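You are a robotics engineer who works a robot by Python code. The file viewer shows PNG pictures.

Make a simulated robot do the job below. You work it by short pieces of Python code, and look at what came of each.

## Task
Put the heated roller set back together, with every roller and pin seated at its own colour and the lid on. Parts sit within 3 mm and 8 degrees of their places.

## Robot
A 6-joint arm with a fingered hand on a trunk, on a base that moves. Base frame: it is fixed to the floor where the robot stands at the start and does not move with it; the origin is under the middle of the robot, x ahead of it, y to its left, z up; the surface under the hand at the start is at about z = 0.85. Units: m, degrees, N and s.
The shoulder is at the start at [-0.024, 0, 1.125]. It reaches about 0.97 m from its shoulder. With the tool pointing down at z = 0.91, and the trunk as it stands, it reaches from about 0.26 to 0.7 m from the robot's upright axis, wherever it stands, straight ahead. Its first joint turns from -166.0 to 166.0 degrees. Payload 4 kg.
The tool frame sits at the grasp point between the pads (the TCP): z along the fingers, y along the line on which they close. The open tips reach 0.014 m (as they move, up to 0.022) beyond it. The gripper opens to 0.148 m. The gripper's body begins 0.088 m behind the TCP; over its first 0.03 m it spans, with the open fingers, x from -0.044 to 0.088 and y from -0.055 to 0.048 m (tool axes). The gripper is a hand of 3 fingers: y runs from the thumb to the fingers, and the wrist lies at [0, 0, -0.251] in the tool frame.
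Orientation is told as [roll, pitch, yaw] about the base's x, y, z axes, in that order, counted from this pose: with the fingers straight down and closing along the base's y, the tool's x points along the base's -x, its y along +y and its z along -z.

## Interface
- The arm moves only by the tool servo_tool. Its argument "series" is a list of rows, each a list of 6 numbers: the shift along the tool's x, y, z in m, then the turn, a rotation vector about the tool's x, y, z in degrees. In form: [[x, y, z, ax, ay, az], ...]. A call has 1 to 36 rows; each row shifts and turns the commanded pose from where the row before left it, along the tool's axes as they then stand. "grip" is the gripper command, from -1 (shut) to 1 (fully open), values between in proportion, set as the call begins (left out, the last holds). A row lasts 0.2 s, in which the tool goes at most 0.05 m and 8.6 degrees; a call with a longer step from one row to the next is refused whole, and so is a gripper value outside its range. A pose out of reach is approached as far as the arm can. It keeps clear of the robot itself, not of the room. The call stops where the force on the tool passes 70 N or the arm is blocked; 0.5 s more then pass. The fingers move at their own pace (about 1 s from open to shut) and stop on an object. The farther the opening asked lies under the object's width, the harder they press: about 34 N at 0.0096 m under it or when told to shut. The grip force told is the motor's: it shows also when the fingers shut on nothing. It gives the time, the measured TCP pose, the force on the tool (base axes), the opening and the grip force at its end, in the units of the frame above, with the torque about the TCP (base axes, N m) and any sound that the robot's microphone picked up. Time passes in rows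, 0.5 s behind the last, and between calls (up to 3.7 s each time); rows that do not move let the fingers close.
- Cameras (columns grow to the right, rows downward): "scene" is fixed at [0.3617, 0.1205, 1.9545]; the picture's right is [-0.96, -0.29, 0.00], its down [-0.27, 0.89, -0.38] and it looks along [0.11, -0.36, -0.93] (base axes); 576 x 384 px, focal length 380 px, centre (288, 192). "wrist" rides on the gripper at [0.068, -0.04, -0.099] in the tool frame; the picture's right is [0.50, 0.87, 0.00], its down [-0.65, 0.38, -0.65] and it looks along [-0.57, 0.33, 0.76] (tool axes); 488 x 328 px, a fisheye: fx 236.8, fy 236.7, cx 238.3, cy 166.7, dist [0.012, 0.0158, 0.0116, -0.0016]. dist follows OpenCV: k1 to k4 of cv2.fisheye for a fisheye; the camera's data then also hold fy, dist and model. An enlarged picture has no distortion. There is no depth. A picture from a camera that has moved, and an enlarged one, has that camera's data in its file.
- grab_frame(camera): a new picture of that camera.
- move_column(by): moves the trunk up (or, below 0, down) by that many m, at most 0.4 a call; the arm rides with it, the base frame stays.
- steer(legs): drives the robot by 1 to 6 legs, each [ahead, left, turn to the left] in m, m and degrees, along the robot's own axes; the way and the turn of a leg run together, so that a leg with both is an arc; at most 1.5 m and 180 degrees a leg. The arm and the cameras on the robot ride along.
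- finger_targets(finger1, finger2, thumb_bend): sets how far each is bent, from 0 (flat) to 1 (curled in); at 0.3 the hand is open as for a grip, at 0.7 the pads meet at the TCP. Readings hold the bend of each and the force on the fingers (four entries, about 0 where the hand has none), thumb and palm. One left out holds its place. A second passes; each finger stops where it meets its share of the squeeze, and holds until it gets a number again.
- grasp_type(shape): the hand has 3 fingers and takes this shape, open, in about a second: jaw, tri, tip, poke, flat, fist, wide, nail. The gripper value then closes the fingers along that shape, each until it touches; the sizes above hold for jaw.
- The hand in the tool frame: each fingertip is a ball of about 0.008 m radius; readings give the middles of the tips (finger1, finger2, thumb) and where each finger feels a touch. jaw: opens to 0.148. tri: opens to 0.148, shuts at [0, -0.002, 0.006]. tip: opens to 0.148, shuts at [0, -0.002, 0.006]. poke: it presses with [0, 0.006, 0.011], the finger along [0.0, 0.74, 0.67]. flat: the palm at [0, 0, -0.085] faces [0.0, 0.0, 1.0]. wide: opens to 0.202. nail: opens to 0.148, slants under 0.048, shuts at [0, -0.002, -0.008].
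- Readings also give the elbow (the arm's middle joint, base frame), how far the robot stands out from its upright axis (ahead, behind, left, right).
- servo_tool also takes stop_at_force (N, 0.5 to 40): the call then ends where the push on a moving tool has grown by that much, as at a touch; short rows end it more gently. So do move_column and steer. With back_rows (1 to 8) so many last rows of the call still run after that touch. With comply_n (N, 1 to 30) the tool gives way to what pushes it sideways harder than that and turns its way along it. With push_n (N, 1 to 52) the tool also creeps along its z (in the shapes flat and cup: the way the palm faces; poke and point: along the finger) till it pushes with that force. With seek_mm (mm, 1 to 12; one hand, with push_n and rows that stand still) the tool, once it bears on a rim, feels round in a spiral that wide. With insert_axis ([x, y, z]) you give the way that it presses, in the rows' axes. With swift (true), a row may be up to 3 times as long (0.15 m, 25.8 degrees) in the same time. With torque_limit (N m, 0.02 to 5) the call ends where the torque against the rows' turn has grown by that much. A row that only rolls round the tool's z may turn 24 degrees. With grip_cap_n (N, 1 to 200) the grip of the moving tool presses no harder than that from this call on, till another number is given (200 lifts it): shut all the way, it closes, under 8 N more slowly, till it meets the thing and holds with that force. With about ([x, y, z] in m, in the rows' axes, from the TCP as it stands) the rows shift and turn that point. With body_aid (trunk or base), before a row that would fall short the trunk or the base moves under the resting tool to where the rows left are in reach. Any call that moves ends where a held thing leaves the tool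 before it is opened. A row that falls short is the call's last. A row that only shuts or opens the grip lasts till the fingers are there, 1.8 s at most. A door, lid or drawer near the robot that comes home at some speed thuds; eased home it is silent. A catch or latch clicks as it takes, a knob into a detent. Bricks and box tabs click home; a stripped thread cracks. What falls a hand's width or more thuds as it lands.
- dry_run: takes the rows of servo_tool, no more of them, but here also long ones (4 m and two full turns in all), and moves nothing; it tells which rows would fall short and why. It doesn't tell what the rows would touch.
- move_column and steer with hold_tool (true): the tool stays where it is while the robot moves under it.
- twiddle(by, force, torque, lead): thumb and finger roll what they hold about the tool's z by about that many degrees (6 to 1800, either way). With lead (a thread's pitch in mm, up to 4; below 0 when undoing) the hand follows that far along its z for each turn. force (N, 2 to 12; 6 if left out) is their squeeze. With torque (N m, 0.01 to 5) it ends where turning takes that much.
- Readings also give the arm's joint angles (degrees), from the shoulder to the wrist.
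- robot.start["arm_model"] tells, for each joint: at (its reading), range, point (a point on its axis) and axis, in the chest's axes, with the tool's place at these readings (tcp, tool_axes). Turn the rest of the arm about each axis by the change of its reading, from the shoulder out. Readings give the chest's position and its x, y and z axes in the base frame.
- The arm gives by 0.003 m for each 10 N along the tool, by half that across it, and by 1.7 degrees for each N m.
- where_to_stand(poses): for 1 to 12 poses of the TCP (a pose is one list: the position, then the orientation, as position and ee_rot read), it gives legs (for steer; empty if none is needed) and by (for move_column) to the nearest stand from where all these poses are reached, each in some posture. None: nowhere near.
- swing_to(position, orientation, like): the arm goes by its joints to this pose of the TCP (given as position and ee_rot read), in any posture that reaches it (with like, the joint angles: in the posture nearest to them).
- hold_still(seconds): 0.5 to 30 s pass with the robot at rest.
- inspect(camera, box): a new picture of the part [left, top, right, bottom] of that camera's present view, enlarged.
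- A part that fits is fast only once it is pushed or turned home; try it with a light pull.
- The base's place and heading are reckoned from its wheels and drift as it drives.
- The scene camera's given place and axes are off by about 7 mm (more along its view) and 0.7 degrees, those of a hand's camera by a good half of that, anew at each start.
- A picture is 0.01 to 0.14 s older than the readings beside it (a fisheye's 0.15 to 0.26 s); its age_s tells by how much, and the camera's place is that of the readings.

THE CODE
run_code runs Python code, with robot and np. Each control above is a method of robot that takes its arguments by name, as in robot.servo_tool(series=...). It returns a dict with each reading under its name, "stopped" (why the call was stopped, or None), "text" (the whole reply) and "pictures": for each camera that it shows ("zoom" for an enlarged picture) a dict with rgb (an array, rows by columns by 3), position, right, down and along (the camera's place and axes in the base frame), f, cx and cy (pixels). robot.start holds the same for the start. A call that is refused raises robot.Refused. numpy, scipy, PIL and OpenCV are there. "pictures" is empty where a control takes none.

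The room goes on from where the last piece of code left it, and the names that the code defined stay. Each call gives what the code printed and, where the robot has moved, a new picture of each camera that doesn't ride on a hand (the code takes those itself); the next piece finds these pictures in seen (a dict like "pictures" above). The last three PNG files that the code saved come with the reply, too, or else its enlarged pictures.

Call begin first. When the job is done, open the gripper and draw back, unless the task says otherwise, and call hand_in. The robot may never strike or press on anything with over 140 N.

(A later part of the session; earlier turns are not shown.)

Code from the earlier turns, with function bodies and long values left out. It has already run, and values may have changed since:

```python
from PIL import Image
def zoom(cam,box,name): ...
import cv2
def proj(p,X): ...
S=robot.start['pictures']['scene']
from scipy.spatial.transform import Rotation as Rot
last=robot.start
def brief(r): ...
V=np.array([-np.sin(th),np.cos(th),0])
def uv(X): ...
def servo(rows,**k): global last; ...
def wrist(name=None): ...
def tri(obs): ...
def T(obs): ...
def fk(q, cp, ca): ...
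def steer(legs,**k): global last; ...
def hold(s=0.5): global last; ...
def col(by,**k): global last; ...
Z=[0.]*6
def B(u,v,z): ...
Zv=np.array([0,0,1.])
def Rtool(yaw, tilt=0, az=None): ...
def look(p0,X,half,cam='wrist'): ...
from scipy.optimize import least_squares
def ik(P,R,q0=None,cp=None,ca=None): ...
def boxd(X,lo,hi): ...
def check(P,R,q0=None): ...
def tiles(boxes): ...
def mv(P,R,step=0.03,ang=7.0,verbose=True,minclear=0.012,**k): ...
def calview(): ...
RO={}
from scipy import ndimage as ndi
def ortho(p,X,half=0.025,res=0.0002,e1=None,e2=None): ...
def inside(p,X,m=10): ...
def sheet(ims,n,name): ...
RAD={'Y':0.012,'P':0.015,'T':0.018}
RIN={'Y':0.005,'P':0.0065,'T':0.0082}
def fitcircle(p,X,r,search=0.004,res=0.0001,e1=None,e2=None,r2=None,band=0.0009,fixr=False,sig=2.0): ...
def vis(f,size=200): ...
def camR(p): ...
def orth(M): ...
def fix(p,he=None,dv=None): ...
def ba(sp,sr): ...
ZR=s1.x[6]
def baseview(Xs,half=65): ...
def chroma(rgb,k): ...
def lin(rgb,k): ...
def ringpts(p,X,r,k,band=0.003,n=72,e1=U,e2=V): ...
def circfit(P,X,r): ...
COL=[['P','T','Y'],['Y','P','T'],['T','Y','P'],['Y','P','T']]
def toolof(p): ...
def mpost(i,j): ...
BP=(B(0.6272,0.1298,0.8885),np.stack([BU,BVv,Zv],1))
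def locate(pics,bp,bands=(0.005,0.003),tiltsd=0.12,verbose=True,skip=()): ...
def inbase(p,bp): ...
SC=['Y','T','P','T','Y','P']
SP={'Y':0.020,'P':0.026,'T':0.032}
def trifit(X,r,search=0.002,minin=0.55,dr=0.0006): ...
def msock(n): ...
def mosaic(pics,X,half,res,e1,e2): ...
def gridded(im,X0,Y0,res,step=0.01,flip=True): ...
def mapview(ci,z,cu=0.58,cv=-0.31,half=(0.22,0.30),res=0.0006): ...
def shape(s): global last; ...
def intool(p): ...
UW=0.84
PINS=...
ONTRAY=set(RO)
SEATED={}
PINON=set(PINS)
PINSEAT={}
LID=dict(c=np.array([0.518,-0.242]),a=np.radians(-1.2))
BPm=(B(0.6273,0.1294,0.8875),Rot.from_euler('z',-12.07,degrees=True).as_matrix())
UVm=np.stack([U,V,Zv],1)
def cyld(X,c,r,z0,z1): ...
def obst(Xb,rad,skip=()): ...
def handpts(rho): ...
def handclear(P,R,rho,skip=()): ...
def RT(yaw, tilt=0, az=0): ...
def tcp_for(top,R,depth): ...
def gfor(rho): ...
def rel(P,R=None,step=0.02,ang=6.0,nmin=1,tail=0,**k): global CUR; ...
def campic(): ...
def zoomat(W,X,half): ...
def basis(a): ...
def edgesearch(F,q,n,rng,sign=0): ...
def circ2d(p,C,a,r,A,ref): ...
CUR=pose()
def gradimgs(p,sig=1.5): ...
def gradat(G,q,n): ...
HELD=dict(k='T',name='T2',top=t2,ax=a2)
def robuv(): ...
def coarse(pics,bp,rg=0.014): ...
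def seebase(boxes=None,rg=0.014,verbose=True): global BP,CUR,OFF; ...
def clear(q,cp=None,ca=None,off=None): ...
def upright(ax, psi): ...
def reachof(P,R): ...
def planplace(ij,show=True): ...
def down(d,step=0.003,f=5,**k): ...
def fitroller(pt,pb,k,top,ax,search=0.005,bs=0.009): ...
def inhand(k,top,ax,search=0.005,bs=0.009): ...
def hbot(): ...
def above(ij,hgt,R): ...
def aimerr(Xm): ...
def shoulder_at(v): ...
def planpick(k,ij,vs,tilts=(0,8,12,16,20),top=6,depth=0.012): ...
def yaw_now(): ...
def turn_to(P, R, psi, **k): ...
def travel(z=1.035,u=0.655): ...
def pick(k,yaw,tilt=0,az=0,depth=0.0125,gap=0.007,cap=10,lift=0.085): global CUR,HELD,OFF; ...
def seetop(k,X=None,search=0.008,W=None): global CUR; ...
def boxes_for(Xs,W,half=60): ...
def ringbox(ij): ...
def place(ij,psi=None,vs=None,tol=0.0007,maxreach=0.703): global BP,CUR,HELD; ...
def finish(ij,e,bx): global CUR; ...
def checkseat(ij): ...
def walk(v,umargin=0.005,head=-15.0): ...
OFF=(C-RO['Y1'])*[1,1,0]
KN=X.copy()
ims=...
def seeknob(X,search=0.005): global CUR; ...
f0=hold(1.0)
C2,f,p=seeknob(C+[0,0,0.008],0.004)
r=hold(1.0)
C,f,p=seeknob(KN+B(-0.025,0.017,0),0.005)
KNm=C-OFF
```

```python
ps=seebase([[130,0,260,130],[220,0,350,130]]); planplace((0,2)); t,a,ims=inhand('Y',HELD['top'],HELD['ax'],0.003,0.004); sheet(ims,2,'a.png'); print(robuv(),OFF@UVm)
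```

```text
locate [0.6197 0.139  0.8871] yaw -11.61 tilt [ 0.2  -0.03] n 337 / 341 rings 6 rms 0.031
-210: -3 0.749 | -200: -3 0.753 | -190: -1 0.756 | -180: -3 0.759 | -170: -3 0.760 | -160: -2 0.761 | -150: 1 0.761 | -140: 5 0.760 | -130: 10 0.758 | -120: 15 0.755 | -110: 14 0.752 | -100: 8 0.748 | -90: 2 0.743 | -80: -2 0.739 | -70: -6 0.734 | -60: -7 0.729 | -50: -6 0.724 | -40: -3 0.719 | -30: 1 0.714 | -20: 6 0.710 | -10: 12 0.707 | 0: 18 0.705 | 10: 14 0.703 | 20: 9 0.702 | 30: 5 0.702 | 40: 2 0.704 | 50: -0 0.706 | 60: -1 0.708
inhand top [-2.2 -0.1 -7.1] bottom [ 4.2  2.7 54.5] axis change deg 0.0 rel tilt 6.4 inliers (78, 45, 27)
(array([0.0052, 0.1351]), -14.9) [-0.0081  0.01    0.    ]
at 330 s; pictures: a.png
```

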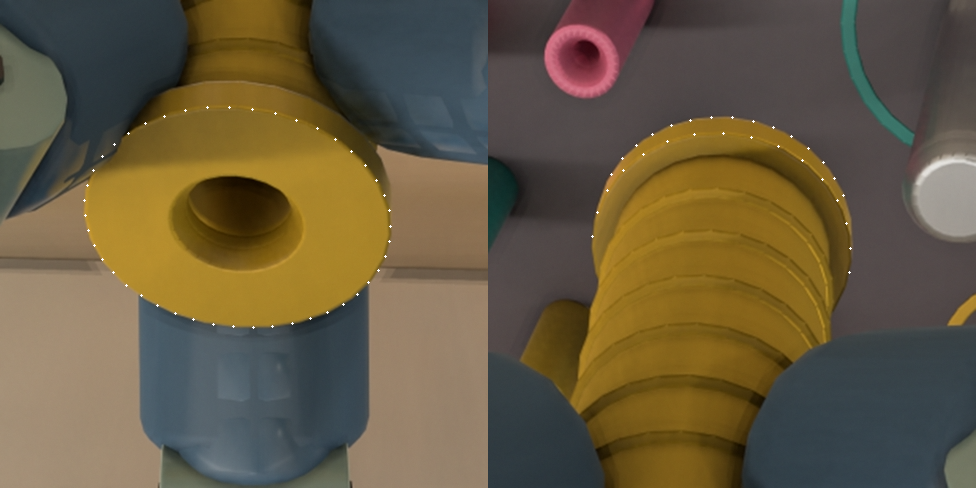

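```python
def place(ij,psi=None,vs=None,tol=0.0007,maxreach=0.711,walkit=True):
    global CUR,HELD,BP
    k=HELD['k']; assert COL[ij[0]][ij[1]]==k and ij not in SEATED
    Xm=BPm[0]+BPm[1]@mpost(*ij)
    if walkit:
        travel(); vs=min(uv(Xm)[1],0.27) if vs is None else vs
        if abs(robuv()[0][1]-vs)>0.03: walk(vs)
        hold()
        t,a,ims=inhand(k,HELD['top'],HELD['ax'],0.003,0.004); HELD.update(top=t,ax=a)
        BP=(BPm[0]+OFF,BP[1])
    if psi is None:
        o=[x for x in planplace(ij,False) if x[2]<maxreach]
        psi,c,re,w=max(o,key=lambda x:min(x[1],0.013)-abs(x[0]+50)*0.00002-max(0,x[2]-0.69)*0.1); print('psi',psi,'clear',round(c*1000,1),w,'reach',round(re,3))
    R=upright(HELD['ax'],psi)
    turn_to(above(ij,0.082,R),R,psi); hold()
    t,a,ims=inhand(k,HELD['top'],HELD['ax'],0.002,0.003); HELD.update(top=t,ax=a); R=upright(HELD['ax'],psi)
    ps=seebase([[130,0,260,130],[220,0,350,130]])
    rel(above(ij,0.07,R),R); rel(above(ij,0.053,R),R,step=0.006); hold()
    bx=ringbox(ij)
    for it in range(6):
        ps=seebase(bx,rg=0.005,verbose=False); e,a=aimerr(mpost(*ij)); print('err mm',(e*1000).round(1),'lean',a.round(1))
        if np.linalg.norm(e[:2])<tol and np.abs(a).max()<0.9: break
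        Rn=R if np.abs(a).max()>0.7 else CUR[1]
        rel(above(ij,0.053,Rn),Rn,nmin=2); hold()
    else: raise RuntimeError('aim does not settle')
    return ims[1:]+finish(ij,e,bx)
ims=place((0,2),psi=0,walkit=False); sheet(ims,3,'a.png')
```

```text
inhand top [-2.3  0.1 -7.1] bottom [ 3.8  3.3 54.5] axis change deg 0.4 rel tilt 6.3 inliers (85, 45, 32)
locate [0.6197 0.14   0.8881] yaw -11.63 tilt [-0.05 -0.03] n 372 / 372 rings 6 rms 0.031
err mm [ 0.8  1.8 52.4] lean [0.  0.1]
err mm [ 0.1 -1.1 53.4] lean [0. 0.]
err mm [-0.4 -0.2 53.3] lean [0.  0.1]
on post: err [-0.  -0.6 33.7] lean [0. 0.] [-1.1, -0.1, -0.5]
down: err [-0.5  0.7 -0.3] hs 0.0 [-0.1, -2.2, 2.9]
locate [0.6205 0.1391 0.8874] yaw -11.55 tilt [-0.02  0.07] n 126 / 131 rings 3 rms 0.038
seat (0, 2) top off mm [-0.2 -0.   0. ] by size [-0.4 -0.1  0.3] inl 0.88
at 347 s; pictures: scene, a.png
```

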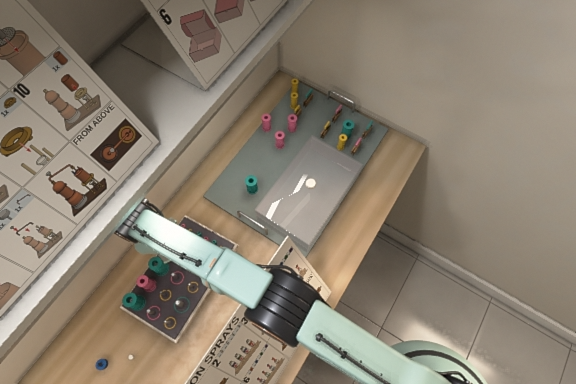

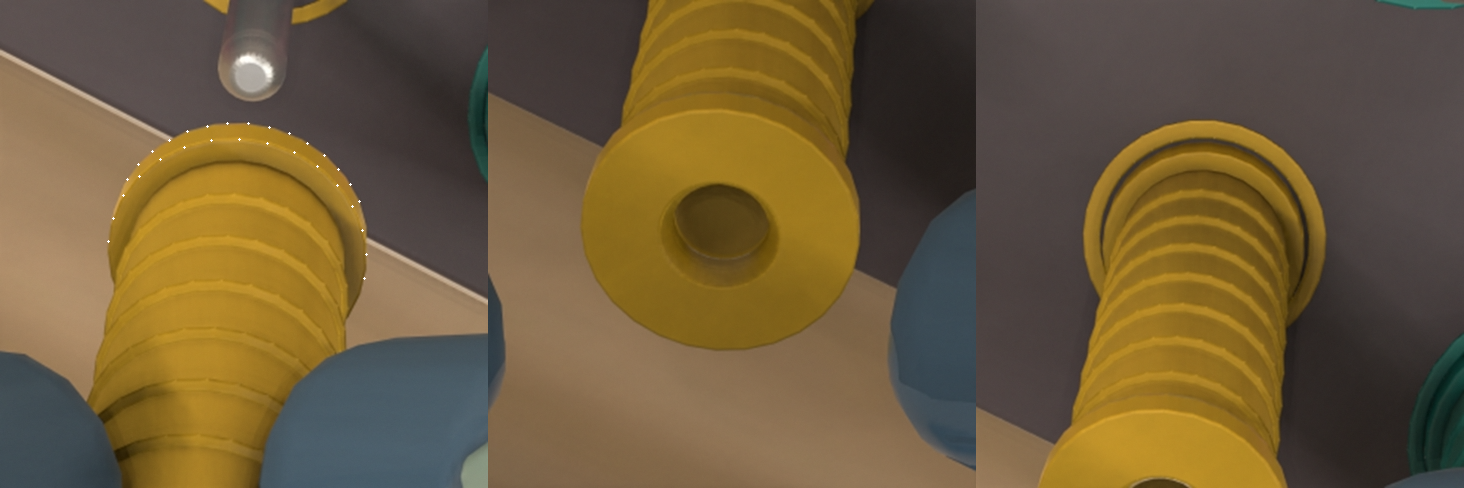

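```python
planpick('P2',(3,1),-0.28,tilts=(0,8),top=4);
```

```text
P2 {'yaw': -30, 'tilt': 0, 'az': 0, 'c': 15, 'w': 'y2', 'reach': 0.687, 'cplace': 12}
P2 {'yaw': -150, 'tilt': 0, 'az': 0, 'c': 15, 'w': 'y2', 'reach': 0.687, 'cplace': 12}
P2 {'yaw': -30, 'tilt': 8, 'az': -60, 'c': 15, 'w': 'y2', 'reach': 0.664, 'cplace': 12}
P2 {'yaw': -30, 'tilt': 8, 'az': -30, 'c': 15, 'w': 'y2', 'reach': 0.653, 'cplace': 13}
at 347 s; pictures: none, as the robot has not moved
```

```python
travel(); walk(-0.28)
ims=pick('P2',-30,4,-20); ims+=place((3,1)); sheet([cv2.resize(i,(300,300),interpolation=cv2.INTER_AREA) for i in ims],5,'a.png')
```

```text
steer [[-0.0075, -0.4051, 0.0]] None [-0.0726, -0.2564, -15.2] dt 4.0 [0.5532, -0.4182, 1.0343] [-3.0, -5.8, -14.5]
robot (array([-0.0056, -0.2664]), -15.2) off [-0.0074  0.0102  0.    ]
seetop P2 off [ 5.8  2.9 -1.2] inl 0.92 z by size 0.9248
seetop P2 off [ 0.7 -0.8  0.2] inl 0.91 z by size 0.925
seetop P2 off [-0.1  0.6  0.8] inl 0.99 z by size 0.9261
grasp error mm [-1.5  1.7 -0.2]
seetop P2 off [-1.4 -0.6 -1.1] inl 0.99 z by size 0.9246
grasp error mm [-0.9  0.4 -0. ]
gap 0.0201 [9.2, 10.2, 0.0, 0.0, 9.2, 0.0] [[0.0174, 0.0089, 0.0053], [-0.0158, 0.0095, 0.0053], [0.0003, -0.0162, 0.0046]]
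inhand top [-0.7  2.5 -8. ] bottom [ 2.5  2.3 54. ] axis change deg 1.1 rel tilt 3.0 inliers (70, 45, 38)
steer [[0.0092, 0.5494, 0.0]] None [0.0824, 0.2672, -16.0] dt 5.1 [0.7006, 0.1002, 1.0333] [0.7, -4.1, -45.3]
robot (array([0.0124, 0.2793]), -16.0) off [-0.0015  0.013   0.    ]
inhand top [-0.5  3.3 -7.9] bottom [ 2.2  1.8 54. ] axis change deg 1.3 rel tilt 2.9 inliers (80, 45, 33)
psi -110 clear 11.2 (3, 2) reach 0.668
inhand top [-0.7  2.6 -8.1] bottom [ 2.6  2.5 53.8] axis change deg 1.4 rel tilt 3.0 inliers (78, 45, 36)
locate [0.6201 0.1363 0.8871] yaw -11.5 tilt [-0.1  -0.02] n 279 / 282 rings 4 rms 0.039
err mm [ 0.5  0.1 52.1] lean [ 0.  -0.1]
on post: err [ 0.7 -0.3 34.6] lean [-0.  -0.1] [-0.9, 0.0, -0.9]
STOPPED stopped in row 12: the force on the tool changed by as much as was asked; the commanded pose now lies on the row's line, as far along as the tool got
down: err [ 0.7 -0.7 -0.3] hs 0.0 [-1.2, 0.1, -0.6]
locate [0.619  0.1373 0.8889] yaw -11.62 tilt [0.04 0.  ] n 96 / 98 rings 3 rms 0.034
seat (3, 1) top off mm [ 0.2 -0.7  0. ] by size [ 0.3 -1.6 -1.3] inl 0.91
at 392 s; pictures: scene, a.png
```

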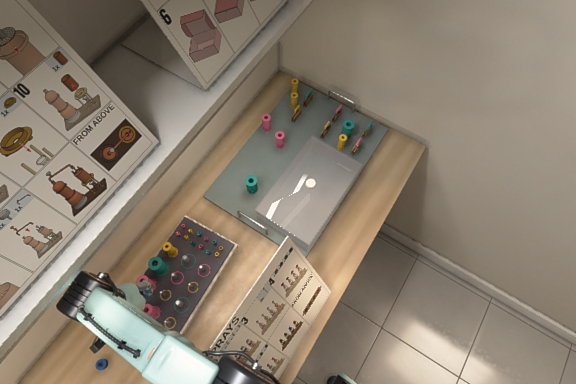

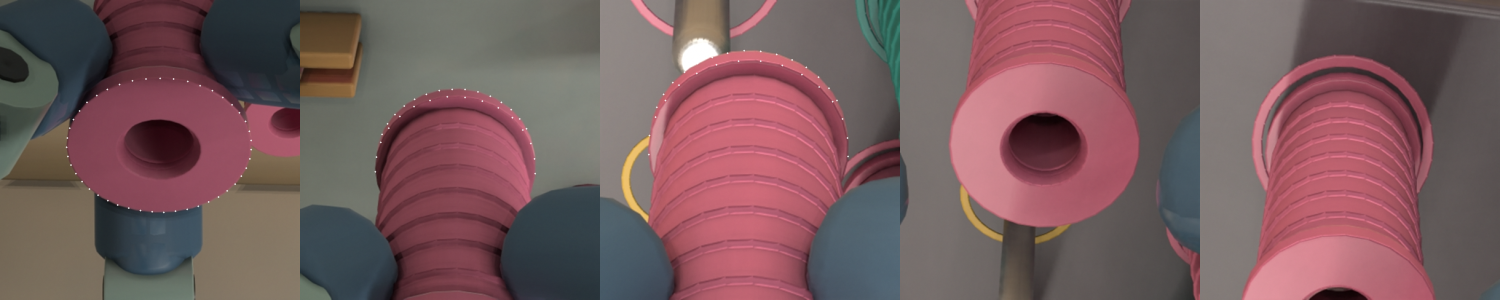

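```python
def sync():
    global TM
    dy=np.arctan2(BP[1][1,0],BP[1][0,0])-np.arctan2(BPm[1][1,0],BPm[1][0,0]); Rz=Rot.from_euler('z',dy).as_matrix()
    c=np.array([.053,.06,0]); t=(BP[0]+BP[1]@c)-Rz@(BPm[0]+BPm[1]@c); t[2]=0; TM=(Rz,t)
def m2b(X): return TM[0]@X+TM[1]
def offat(X):
    global OFF
    OFF=m2b(X)-X; return OFF
sync()
def walk(v,umargin=0.004,head=-15.0):
    x,y,h=last['robot x, y, heading']; d=m2b(B(0.0125+0.016*v-umargin,v,0))-np.array([x,y,0]); a=np.radians(h)
    legs=[[round(float(d[0]*np.cos(a)+d[1]*np.sin(a)),4),round(float(-d[0]*np.sin(a)+d[1]*np.cos(a)),4),0.0]]
    if abs(h-head)>1.8: legs.append([0,0,head-h])
    steer(legs); offat(B(0.66,v,0)); print('robot',robuv(),'off',OFF@UVm)
servo([Z],grip=1)
travel(); walk(-0.285); offat(B(0.66,-0.48,0))
PV=[]
for (u,v,z,yaw,tilt,az,Xs) in [(0.66,-0.45,1.0,-75,8,-45,[(0.70,-0.49)]),(0.63,-0.48,1.0,-30,6,-60,[(0.70,-0.49)]),(0.52,-0.47,1.02,-30,5,-90,[(0.56,-0.49)]),(0.56,-0.45,1.02,-120,0,0,[(0.56,-0.49),(0.47,-0.49),(0.68,-0.49)]),(0.50,-0.46,1.02,-200,5,-90,[(0.46,-0.49)])]:
    R=RT(yaw,tilt,az); P=B(u,v,z); c=handclear(P,R,0.082); print(c)
    if c[0]<0.008: print('skip'); continue
    try: turn_to(P+OFF,R,yaw)
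    except RuntimeError as ex: print(ex); continue
    hold(); W=campic(); PV.append(dict(W=W,T=[zoomat(W,B(*x,0.905)+OFF,75) for x in Xs]))
sheet([t['rgb'] for b in PV for t in b['T']],3,'a.png')
```

```text
steer [[0.0001, -0.5613, 0.0]] None [-0.0756, -0.2659, -15.7] dt 5.4 [0.5523, -0.4304, 1.0354] [0.2, -3.0, -124.9]
robot (array([-0.0061, -0.2764]), -15.7) off [-0.0051  0.0082  0.    ]
(0.056009726767465295, 'y1')
(0.035582905467235554, 'wall')
(0.043695212459162774, 'wall')
(0.05441999999999994, 'wall')
(0.05174792630087748, 'lid')
at 413 s; pictures: scene, a.png
```

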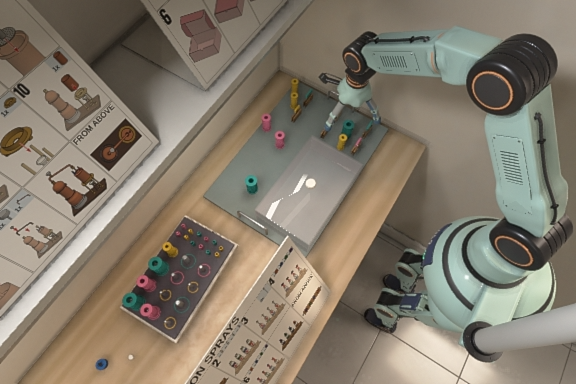

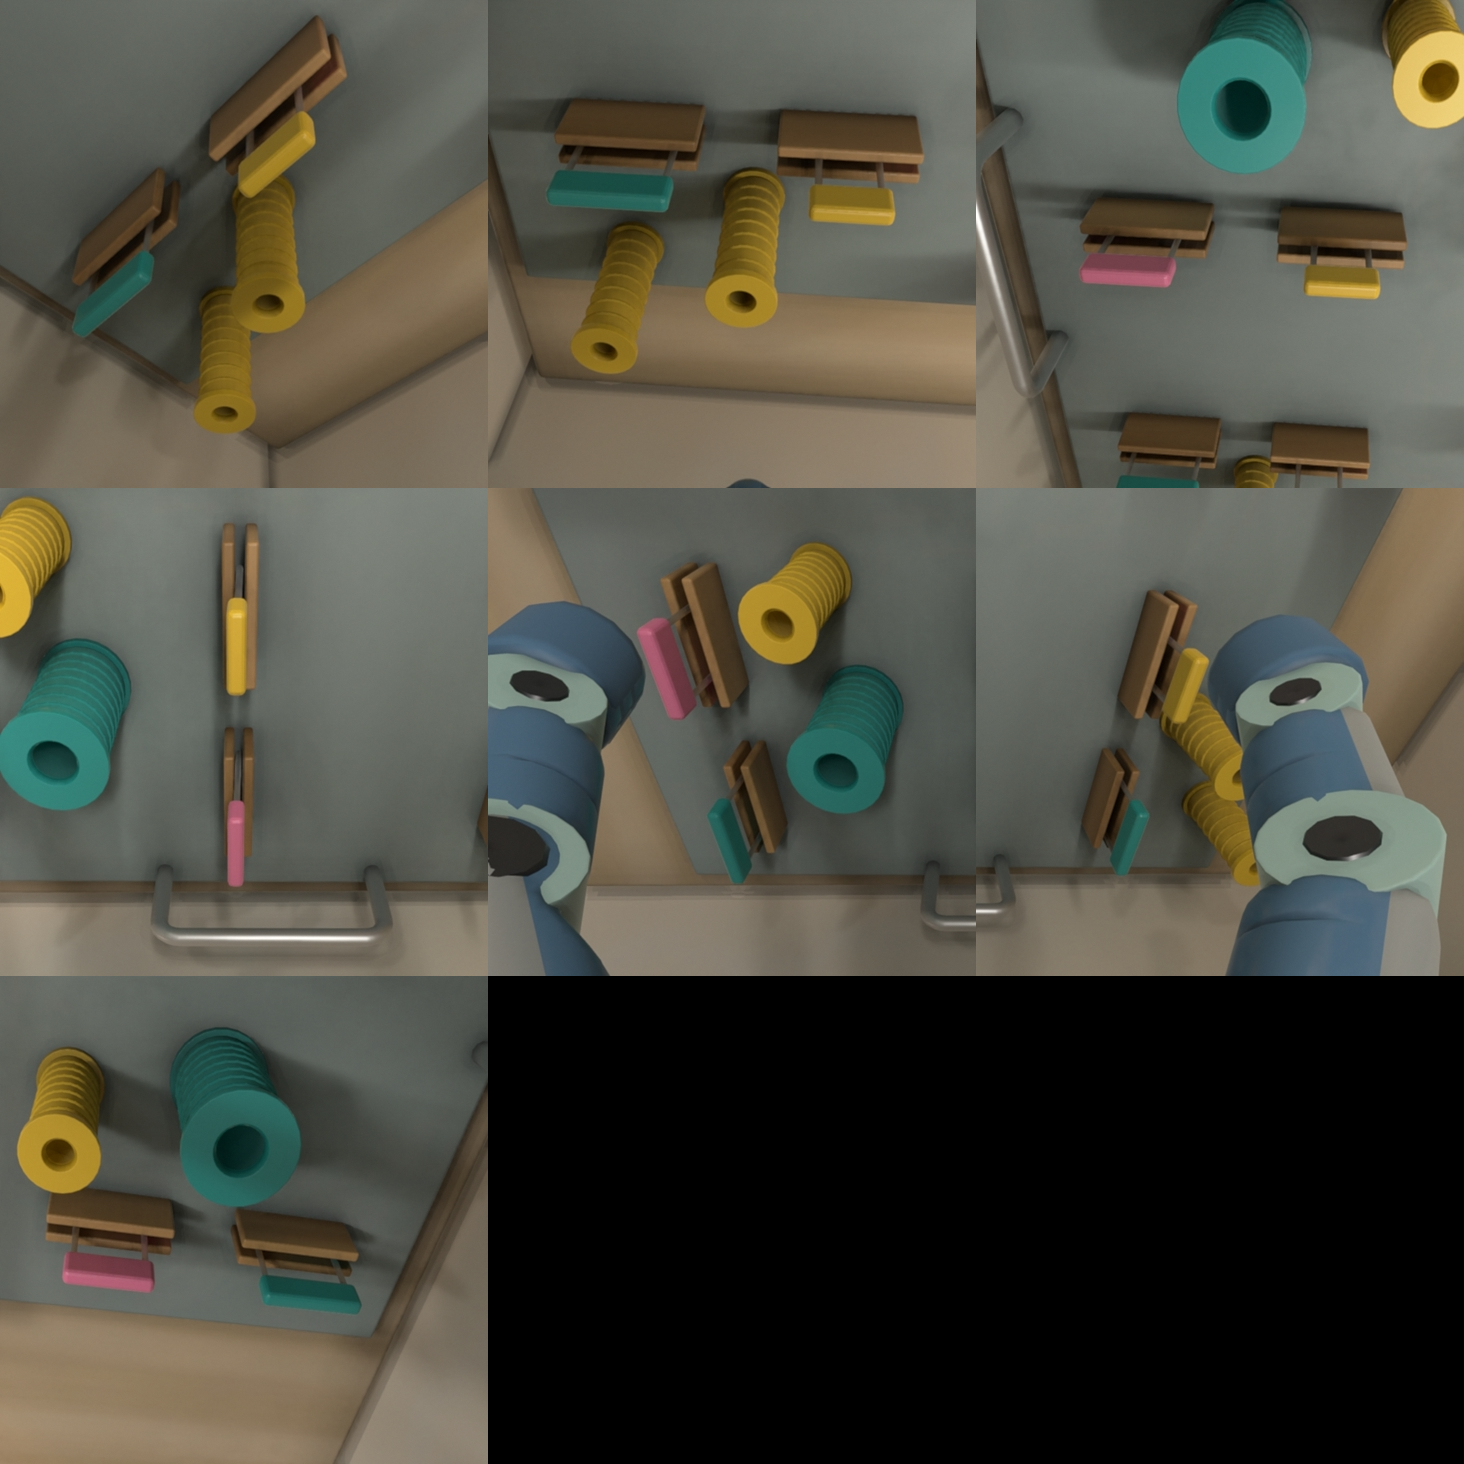

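```python
for k,views in dict(Y3=[(0,0),(1,0)],Y4=[(0,0),(1,0)],T3=[(2,0),(3,1),(4,0)],Y2=[(3,1),(4,0)]).items():
    for a,b in views:
        p=PV[a]['T'][b]; f=fitcircle(p,RO[k]+OFF,RAD[k[0]],search=0.008,r2=RIN[k[0]])
        print(k,uv(f['C']-OFF),round(f['r']*1000,2),round(f['inl'],2))
ims=[]
for (a,b,u) in [(1,0,0.681),(2,0,0.563),(4,0,0.447)]:
    p=PV[a]['T'][b]; im=ortho(p,B(u,-0.49,0.90)+OFF,(0.075,0.04),0.00012,V,-Zv)[0]
    ims.append(gridded(im,-0.49,0.90,0.00012,0.01))
sheet(ims[:2],1,'a.png'); Image.fromarray(ims[2]).save('b.png')
```

```text
Y3 [ 0.7075 -0.4855  0.9263] 11.77 0.72
Y3 [ 0.7056 -0.485   0.9263] 11.82 0.91
Y4 [ 0.7356 -0.5349  0.9263] 11.95 0.81
Y4 [ 0.7338 -0.5347  0.9263] 11.95 0.81
T3 [ 0.5007 -0.4805  0.9263] 17.9 0.96
T3 [ 0.4997 -0.4826  0.9263] 17.96 0.94
T3 [ 0.4998 -0.4811  0.9263] 17.74 0.9
Y2 [ 0.4915 -0.4301  0.9263] 12.0 0.93
Y2 [ 0.4916 -0.429   0.9263] 11.85 0.96
at 413 s; pictures: a.png, b.png
```

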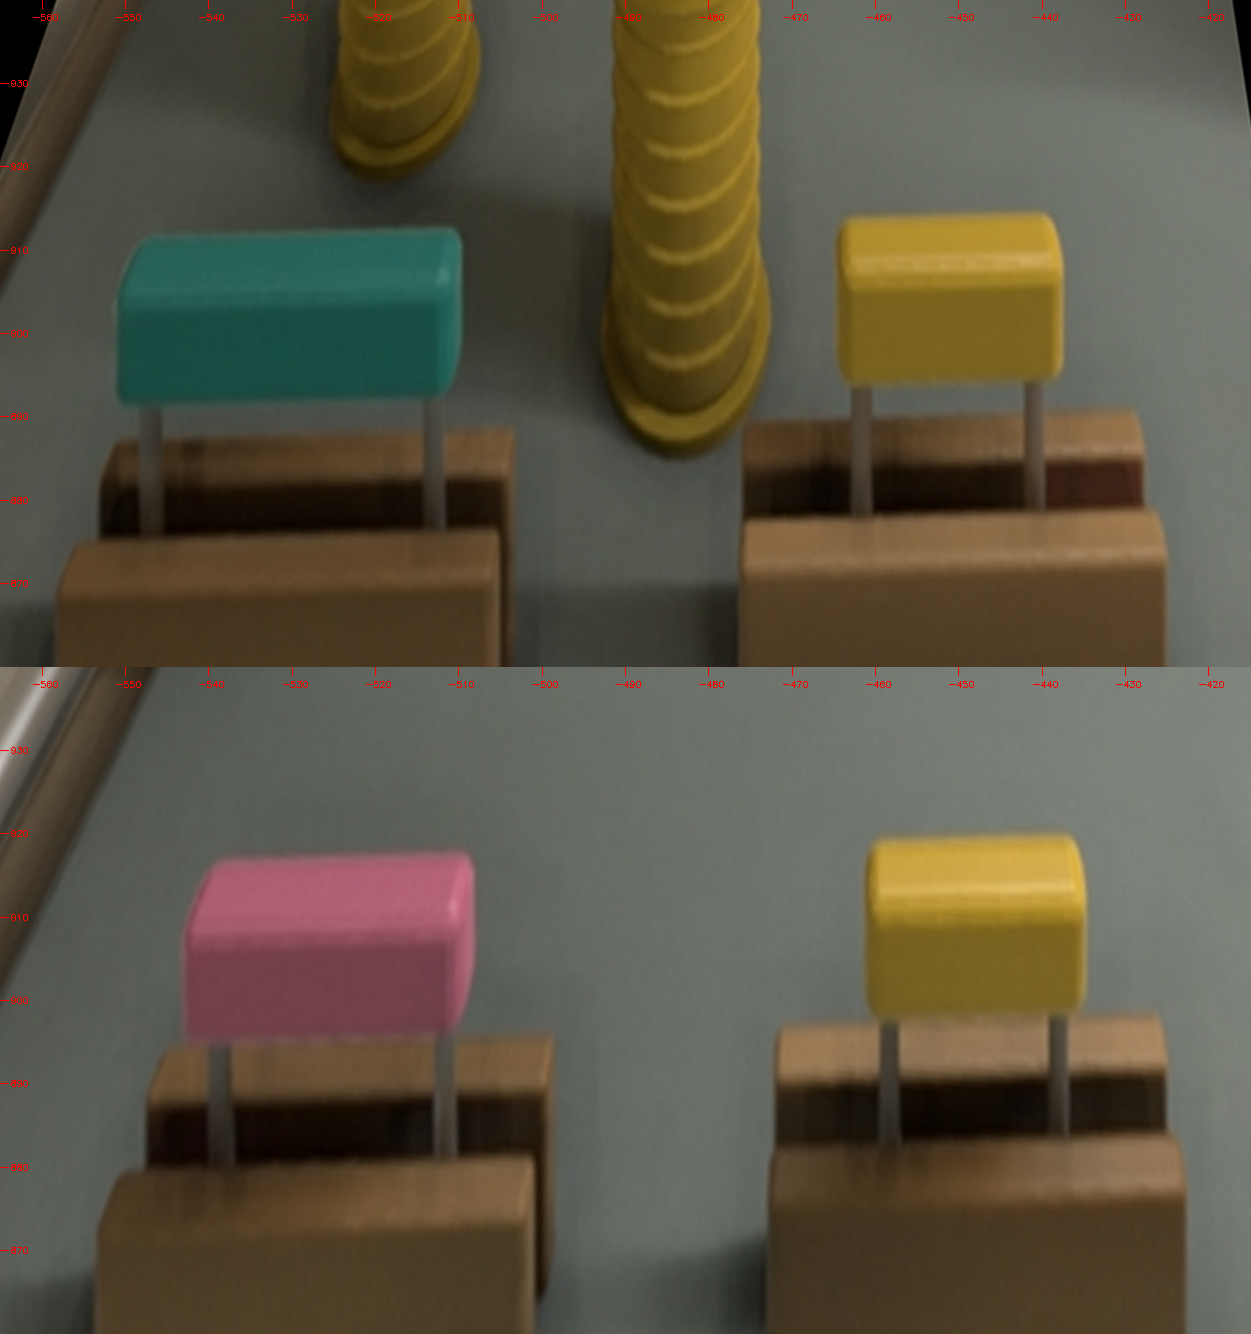

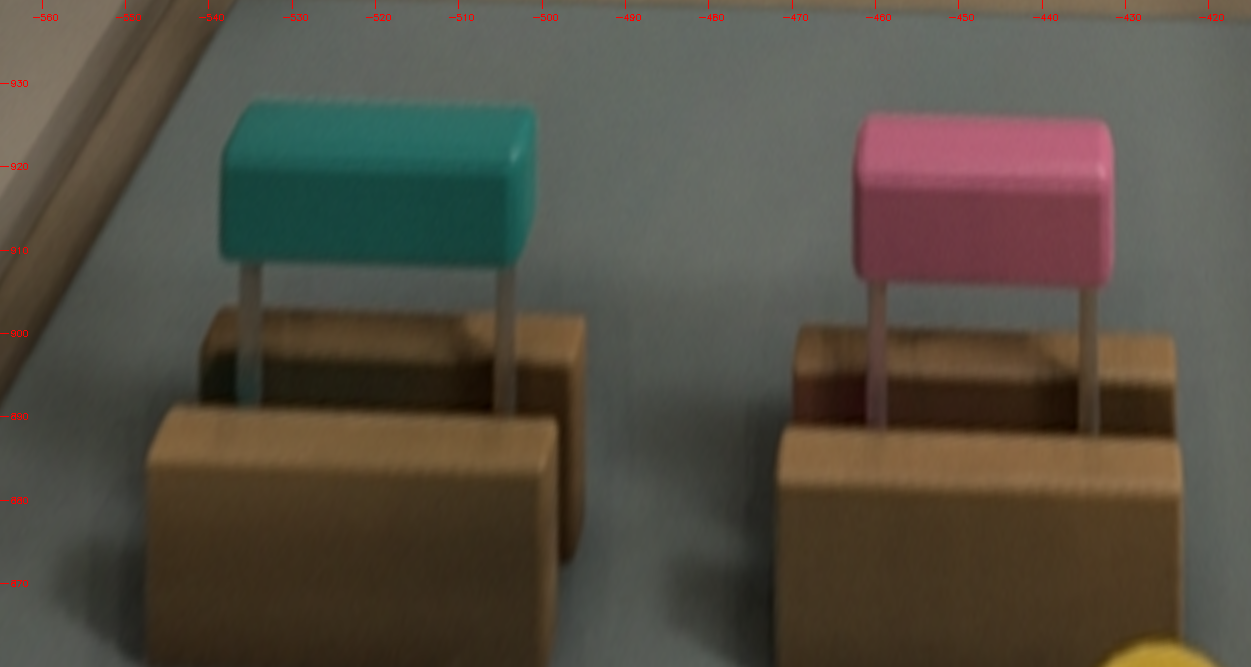

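```python
OFF=OFF+B(-0.0026,0.0036,0); TM=(TM[0],TM[1]+B(-0.0026,0.0036,0))
RO['Y3']=B(0.7095,-0.489,ZR); RO['Y4']=B(0.7375,-0.5385,ZR)
PD=dict(T=0.006,H=0.012,E=0.0055,r=0.0015)
DIRS=np.stack([np.cos(np.radians(np.arange(0,360,1.))),np.sin(np.radians(np.arange(0,360,1.)))],1)
SG=np.array([[a,b,c] for a in (-1,1) for b in (-1,1) for c in (-1,1)])
def headproj(p,k,C,M,pd=None):
    pd=pd or PD; h=np.array([pd['T'],SP[k]+pd['E'],pd['H']])/2-pd['r']
    X=C+(SG*h)@M.T; return proj(p,X),pd['r']*p['f']/((X-p['position'])@p['along'])
def headsil(p,k,C,M,n=90,pd=None):
    q,r=headproj(p,k,C,M,pd); s=DIRS@q.T+r; j=s.argmax(1); P=q[j]+DIRS*r[j][:,None]
    P=np.r_[P,P[:1]]; N=np.r_[DIRS,DIRS[:1]]; L=np.r_[0,np.cumsum(np.linalg.norm(np.diff(P,axis=0),axis=1))]; t=np.linspace(0,L[-1],n,endpoint=False)
    f=lambda A: np.stack([np.interp(t,L,A[:,0]),np.interp(t,L,A[:,1])],1)
    nn=f(N); return f(P),nn/np.linalg.norm(nn,axis=1)[:,None]
def headdist(p,k,C,M,e,pd=None):
    q,r=headproj(p,k,C,M,pd); h=(DIRS@q.T+r).max(1); return (e@DIRS.T-h).max(1)
def colourness(rgb,k):
    f=cv2.GaussianBlur(rgb,(0,0),0.8).astype(np.float32); r,g,b=f[...,0],f[...,1],f[...,2]; s=(r+g+b)/3+8
    if k=='Y': return np.clip(((g-b)/s-0.28)/0.35,0,1)
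    if k=='P': return np.clip(((r+b-2*g)/s-0.10)/0.35,0,1)
    return np.clip((((g+b)/2-r)/s-0.12)/0.35,0,1)
def coarsehead(p,k,C,M,rg):
    Fc=colourness(p['rgb'],k); q,n=headsil(p,k,C,M,60); sc=p['f']/np.linalg.norm(C-p['position']); d=0.0008*sc
    s=np.arange(-rg*sc,rg*sc+1e-9,max(1.0,0.0003*sc)); S=np.stack(np.meshgrid(s,s),-1)[:,:,None,:]
    sm=lambda z: ndi.map_coordinates(Fc,[z[...,1],z[...,0]],order=1)
    v=(sm(q+S-d*n)-0.8*sm(q+S+d*n)).mean(-1); iy,ix=np.unravel_index(v.argmax(),v.shape)
    return np.array([s[ix],s[iy]]),v.max()
def headedges(p,k,C,M,rng,shift=(0,0),pd=None):
    q,n=headsil(p,k,C,M,90,pd); q=q+shift
    Fc=colourness(p['rgb'],k)[...,None]
    e,g,ok=edgesearch(Fc,q,n,rng,-1); ok&=g>0.3*np.percentile(g,70)
    return e[ok]
def drawhead(p,k,C,M,size=None,crop=None):
    im=p['rgb'].copy()
    for q in headsil(p,k,C,M,40)[0]: cv2.circle(im,(int(round(q[0])),int(round(q[1]))),1,(255,255,255),-1)
    if crop:
        c=proj(p,C); im=cv2.getRectSubPix(im,(crop,crop),(float(c[0]),float(c[1])))
    return im
PINV=dict(t2=[(0,0),(1,0),(3,2)],y2=[(0,0),(1,0),(3,2)],p2=[(2,0),(3,0)],y1=[(2,0),(3,0)],t1=[(3,1),(4,0)],p1=[(3,1),(4,0)])
M0=UVm@Rot.from_euler('z',-1,degrees=True).as_matrix()
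PP={};ims=[]
for nm,views in PINV.items():
    k,u,v=PINS[nm]; C=B(u,v,0.912)+OFF; ps=[PV[a]['T'][b] for a,b in views]
    obs=[(p,proj(p,C)+coarsehead(p,k,C,M0,0.011)[0]) for p in ps]; C,e=tri(obs); M=M0
    sh=[o[1]-proj(o[0],C) for o in obs]
    for it in range(2):
        E=[headedges(p,k,C,M,5,s) for p,s in zip(ps,sh)]
        def res(x):
            return np.r_[np.concatenate([headdist(p,k,C+x[:3],Rot.from_rotvec(x[3:6]).as_matrix()@M,e+x[6+2*i:8+2*i]) for i,(p,e) in enumerate(zip(ps,E))]),x[6:]/1.0]
        so=least_squares(res,np.r_[np.zeros(6),-np.ravel(sh)],loss='soft_l1',x_scale=[.001]*3+[.01]*3+[1]*(2*len(ps))); C=C+so.x[:3]; M=Rot.from_rotvec(so.x[3:6]).as_matrix()@M; sh=list(-so.x[6:].reshape(-1,2))
    PP[nm]=(C-OFF,M); print(nm,uv(C-OFF),'rpy',Rot.from_matrix(UVm.T@M).as_euler('xyz',degrees=True).round(1),'res',np.median(np.abs(so.fun)).round(2),'mean',np.mean(so.fun).round(2))
    ims+=[drawhead(p,k,C,M,crop=170) for p in ps]
sheet(ims,7,'a.png')
```

```text
t2 [ 0.6765 -0.5306  0.9131] rpy [ 1.3 -0.4 -0.3] res 0.36 mean -0.03
y2 [ 0.6784 -0.4561  0.9123] rpy [ 1.9  2.8 -0.3] res 0.32 mean 0.04
p2 [ 0.5604 -0.5257  0.9173] rpy [-0.9  2.  -1.8] res 0.23 mean 0.06
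y1 [ 0.5618 -0.4522  0.9168] rpy [ 0.4 -3.1 -1. ] res 0.41 mean 0.05
t1 [ 0.4464 -0.5253  0.9136] rpy [ 2.3 -3.1 -2.5] res 0.09 mean -0.03
p1 [ 0.4487 -0.4506  0.9155] rpy [ 1.5 -6.7 -2.2] res 0.14 mean 0.02
at 413 s; pictures: a.png
```

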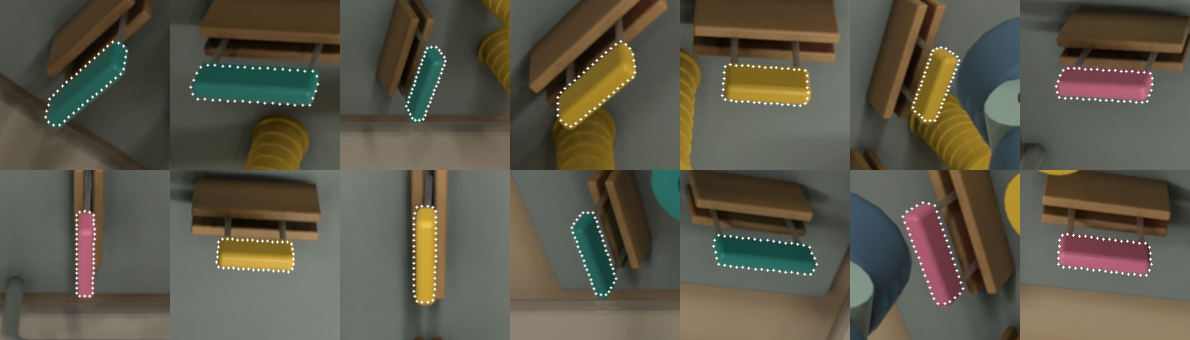

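```python
for nm in PP:
    c=uv(PP[nm][0]); PINS[nm]=(PINS[nm][0],c[0],c[1])
def obst(Xb,rad,skip=()):
    X=Xb@UVm; d={}
    if X[:,1].min()<0.03:
        for k in ONTRAY:
            if k not in skip: d[k]=cyld(X,uv(RO[k]),RAD[k[0]],0.86,0.9263)
        for k in PINS:
            kk,u,v=PINS[k]; hl=(SP[kk]+0.006)/2
            d['holder'+k]=boxd(X,[u-.009,v-.027,.86],[u+.009,v+.027,.892])
            if k in PINON and k not in skip: d[k]=boxd(X,[u-.0035,v-hl,.86],[u+.0035,v+hl,.9215])
        if LID and 'lid' not in skip:
            c,s=np.cos(LID['a']),np.sin(LID['a']); Y=X.copy(); dd=X[:,:2]-LID['c']; Y[:,0]=dd@[c,s];Y[:,1]=dd@[-s,c]
            d['lid']=np.minimum(boxd(Y,[-.092,-.151,.86],[.092,.151,.946]),cyld(Y,[0,0],.016,.9,.972))
        d['wall']=X[:,1]-(-0.590-0.018*(X[:,0]-0.27))
        d['handle']=np.minimum(boxd(X,[.52,-.592,.86],[.635,-.578,.905]),boxd(X,[.52,-.062,.86],[.645,-.045,.905]))
    d['back']=UW-X[:,0]; d['tray']=X[:,2]-0.866
    if X[:,1].max()>-0.03:
        Y=(Xb-BPm[0])@BPm[1]
        d['deck']=boxd(Y,[-.04,-.11,-.03],[.146,.192,0])
        for i in range(4):
            for j in range(3):
                if (i,j) in skip: continue
                d[i,j]=cyld(Y,mpost(i,j),RAD[COL[i][j]]+.0005,0,.062) if (i,j) in SEATED else cyld(Y,mpost(i,j),RIN[COL[i][j]]-.001,0,.045)
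        for n in range(6):
            if ('s',n) in skip: continue
            m=msock(n); hl=SP[SC[n]]/2
            d['s',n]=boxd(Y,[m[0]-.005,m[1]-hl-.005,0],[m[0]+.005,m[1]+hl+.005,.022])
            if n in PINSEAT: d['pin',n]=boxd(Y,[m[0]-.0045,m[1]-hl-.003,0],[m[0]+.0045,m[1]+hl+.003,.058])
    d={k:float((v-rad).min()) for k,v in d.items()}
    k=min(d,key=d.get); return d[k],k
planpick('Y3',(2,1),-0.285,tilts=(10,14,18),depth=0.011);
ONTRAY.discard('Y3'); planpick('Y4',(3,0),-0.30,tilts=(14,18,22),depth=0.012); ONTRAY.add('Y3')
```

```text
Y3 {'yaw': -80, 'tilt': 10, 'az': -30, 'c': 9, 'w': 'Y4', 'reach': 0.702, 'cplace': 14}
Y3 {'yaw': -80, 'tilt': 14, 'az': -60, 'c': 9, 'w': 't2', 'reach': 0.702, 'cplace': 13}
Y3 {'yaw': 40, 'tilt': 10, 'az': -30, 'c': 9, 'w': 'Y4', 'reach': 0.702, 'cplace': 12}
Y3 {'yaw': -80, 'tilt': 14, 'az': -30, 'c': 9, 'w': 't2', 'reach': 0.685, 'cplace': 13}
Y3 {'yaw': -90, 'tilt': 10, 'az': -30, 'c': 8, 'w': 'Y4', 'reach': 0.702, 'cplace': 12}
Y3 {'yaw': -90, 'tilt': 14, 'az': -30, 'c': 9, 'w': 'Y4', 'reach': 0.685, 'cplace': 13}
Y4 {'yaw': -50, 'tilt': 18, 'az': -30, 'c': 17, 'w': 't2', 'reach': 0.704, 'cplace': 13}
Y4 {'yaw': -170, 'tilt': 18, 'az': -30, 'c': 17, 'w': 't2', 'reach': 0.704, 'cplace': 18}
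Y4 {'yaw': -50, 'tilt': 22, 'az': -30, 'c': 15, 'w': 't2', 'reach': 0.687, 'cplace': 16}
Y4 {'yaw': -40, 'tilt': 22, 'az': -30, 'c': 13, 'w': 'wall', 'reach': 0.687, 'cplace': 16}
Y4 {'yaw': -40, 'tilt': 18, 'az': -30, 'c': 12, 'w': 'wall', 'reach': 0.704, 'cplace': 13}
Y4 {'yaw': -170, 'tilt': 22, 'az': -30, 'c': 15, 'w': 't2', 'reach': 0.687, 'cplace': 18}
at 413 s; pictures: none, as the robot has not moved
```

```python
ims=pick('Y3',-80,14,-30,depth=0.012,gap=0.006); sheet(ims,2,'a.png'); zoom('scene',[270,65,390,155],'b.png')
```

```text
seetop Y3 off [-0.8 -0.9  0.1] inl 0.77 z by size 0.9265
seetop Y3 off [ 1.5 -0.8 -0.2] inl 0.82 z by size 0.9262
seetop Y3 off [-2.4  2.  -0.6] inl 0.96 z by size 0.9255
grasp error mm [-0.5  1.4  0.7]
seetop Y3 off [ 1.8 -0.8  1. ] inl 0.96 z by size 0.9267
grasp error mm [ 0.8 -0.5 -1. ]
gap 0.0153 [6.0, 5.6, 0.1, 0.1, 5.9, 0.0] [[0.0128, 0.0075, 0.0065], [-0.0138, 0.0081, 0.0059], [-0.0003, -0.0141, 0.0063]]
inhand top [-1.3  2.4 -7.3] bottom [ 1.7 -2.6 54.4] axis change deg 8.6 rel tilt 5.4 inliers (90, 37, 40)
at 432 s; pictures: scene, a.png, b.png
```

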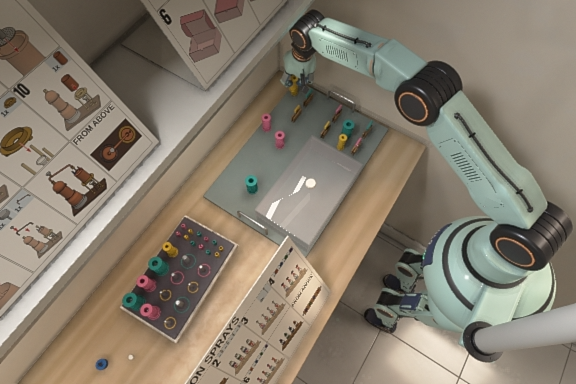

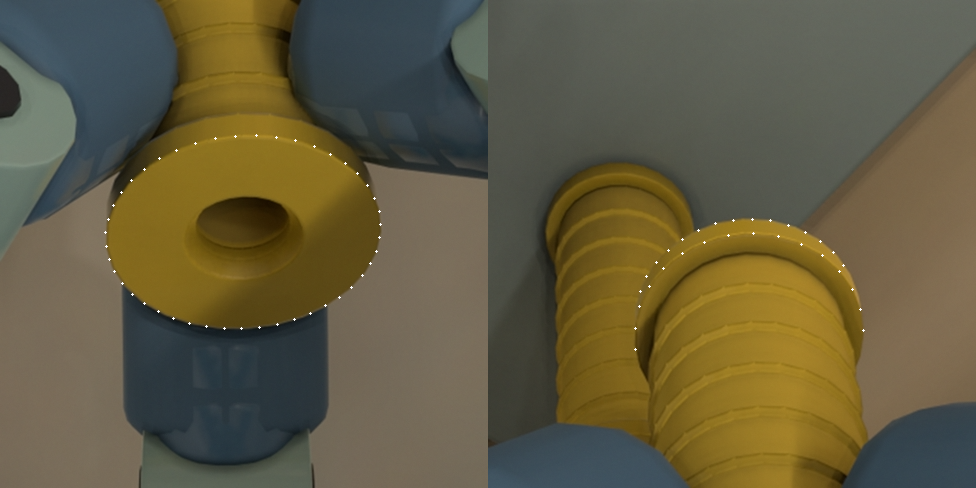

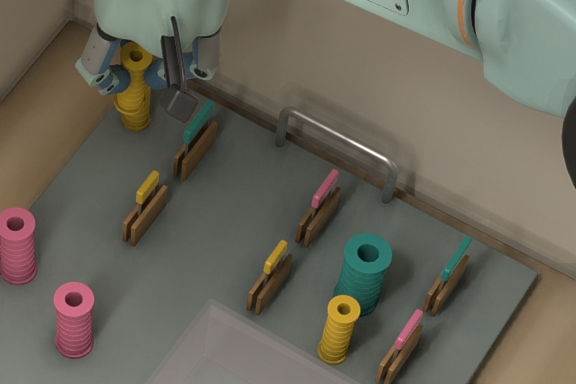

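```python
def small(ims): return [cv2.resize(i,(300,300),interpolation=cv2.INTER_AREA) for i in ims]
ims=place((2,1)); sync(); sheet(small(ims),3,'a.png')
planpick('P3',(1,1),-0.285,tilts=(12,),top=3);
```

```text
steer [[-0.0033, 0.5208, 0.0]] None [0.0699, 0.248, -16.2] dt 5.2 [0.6901, 0.0751, 1.035] [10.7, -8.8, -96.1]
robot (array([0.0051, 0.2576]), -16.2) off [-0.0118  0.0117  0.    ]
inhand top [-2.   2.9 -7.4] bottom [ 1.7 -2.3 54.3] axis change deg 0.7 rel tilt 6.0 inliers (72, 45, 31)
psi -110 clear 12.5 (3, 1) reach 0.654
inhand top [-1.9  2.8 -7.5] bottom [ 1.6 -2.1 54.2] axis change deg 0.4 rel tilt 5.6 inliers (69, 44, 38)
locate [0.6118 0.1373 0.8881] yaw -11.47 tilt [-0.02  0.06] n 422 / 424 rings 7 rms 0.038
err mm [-0.2 -0.6 52.8] lean [ 0.1 -0.3]
on post: err [-0.4  0.3 31.3] lean [ 0.1 -0.2] [-0.3, -0.8, 0.2]
down: err [ 0.7 -0.3  1.1] hs 0.0 [-0.1, 1.2, 0.4]
locate [0.6134 0.1363 0.8879] yaw -11.42 tilt [ 0.08 -0.04] n 153 / 154 rings 5 rms 0.036
seat (2, 1) top off mm [-0.2 -0.1  0. ] by size [-0.2 -0.4 -0.6] inl 0.92
P3 {'yaw': -50, 'tilt': 12, 'az': 0, 'c': 35, 'w': 'tray', 'reach': 0.698, 'cplace': 12}
P3 {'yaw': -50, 'tilt': 12, 'az': -30, 'c': 36, 'w': 'tray', 'reach': 0.702, 'cplace': 12}
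P3 {'yaw': -60, 'tilt': 12, 'az': 0, 'c': 34, 'w': 'tray', 'reach': 0.698, 'cplace': 13}
at 455 s; pictures: scene, a.png
```

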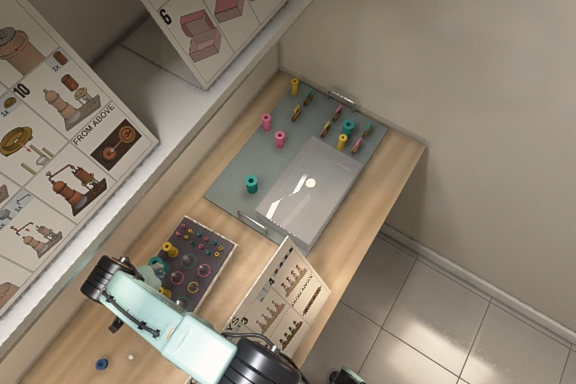

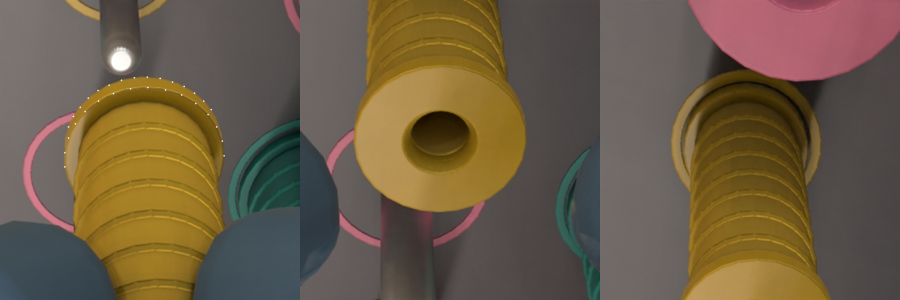

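```python
travel(); walk(-0.285); offat(RO['P3'])
ims=pick('P3',-50,13,-10)
S2=robot.grab_frame(camera='scene')['pictures']['scene']
def shift(box):
    l,t,r,b=box; g=lambda im: cv2.cvtColor(im,cv2.COLOR_RGB2GRAY).astype(np.float32)
    A=g(S['rgb'])[t:b,l:r]; Bm=g(S2['rgb'])[t:b,l:r]; w=np.eye(2,3,dtype=np.float32)
    try: cc,w=cv2.findTransformECC(A,Bm,w,cv2.MOTION_TRANSLATION); return w[:,2].round(2),round(cc,3)
    except Exception as e: return str(e)[:40]
print('base sockets',shift((178,212,242,255)),'base corner',shift((160,328,190,348)),'tray corner',shift((196,185,218,208)),'card',shift((285,262,335,310)),'blue',shift((90,352,112,376)))
ims+=place((1,1)); sync(); sheet(small(ims),5,'a.png')
```

```text
steer [[0.0049, -0.5431, 0.0]] None [-0.0839, -0.291, -15.6] dt 5.3 [0.5461, -0.4459, 1.0364] [4.3, -3.2, -124.1]
robot (array([-0.0078, -0.3028]), -15.6) off [-0.0091  0.0073  0.    ]
seetop P3 off [-0.9  3.7 -0.3] inl 0.93 z by size 0.9259
seetop P3 off [0.3 0.  0.4] inl 0.92 z by size 0.9264
seetop P3 off [ 0.1 -1.2 -0.8] inl 0.89 z by size 0.9254
grasp error mm [-0.7  0.4  0.9]
gap 0.0214 [6.6, 4.6, 0.1, 0.0, 6.1, 0.1] [[0.0176, 0.0115, 0.0064], [-0.0159, 0.0095, 0.0055], [0.0, -0.0167, 0.0059]]
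inhand top [-0.3  3.2 -8.2] bottom [ 5.5 -2.  53.4] axis change deg 5.7 rel tilt 7.2 inliers (85, 45, 36)
base sockets (array([ 0.01, -0.11], dtype=float32), 0.994) base corner (array([ 0.05, -0.  ], dtype=float32), 0.994) tray corner (array([ 0.14, -0.14], dtype=float32), 0.934) card (array([-0.13,  0.22], dtype=float32), 0.946) blue (array([-0.05, -0.06], dtype=float32), 0.996)
steer [[-0.0036, 0.4872, 0.0]] None [0.0522, 0.1805, -16.2] dt 4.9 [0.6693, 0.0079, 1.0314] [8.7, -10.0, -65.8]
robot (array([0.005 , 0.1878]), -16.2) off [-0.0145  0.0072  0.    ]
inhand top [-0.6  3.4 -8.5] bottom [ 5.3 -1.9 53. ] axis change deg 0.2 rel tilt 7.4 inliers (87, 45, 28)
psi 30 clear 12.1 (2, 1) reach 0.661
inhand top [-0.8  3.4 -8.4] bottom [ 5.  -1.6 53.2] axis change deg 0.3 rel tilt 7.1 inliers (87, 45, 30)
locate [0.6152 0.14   0.8871] yaw -11.41 tilt [-0.   -0.04] n 445 / 449 rings 6 rms 0.037
err mm [ 0.4 -0.5 53.6] lean [-0.  -0.1]
on post: err [ 0.4  0.8 32. ] lean [ 0.  -0.1] [-0.1, -1.3, -0.1]
down: err [-0.6  0.5  0.9] hs 0.0 [0.7, -2.9, 0.5]
locate [0.6139 0.1384 0.8875] yaw -11.39 tilt [0.  0.1] n 184 / 185 rings 5 rms 0.034
seat (1, 1) top off mm [-0.4  0.3  0. ] by size [-0.3  0.4 -0.1] inl 0.88
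at 498 s; pictures: scene, a.png
```

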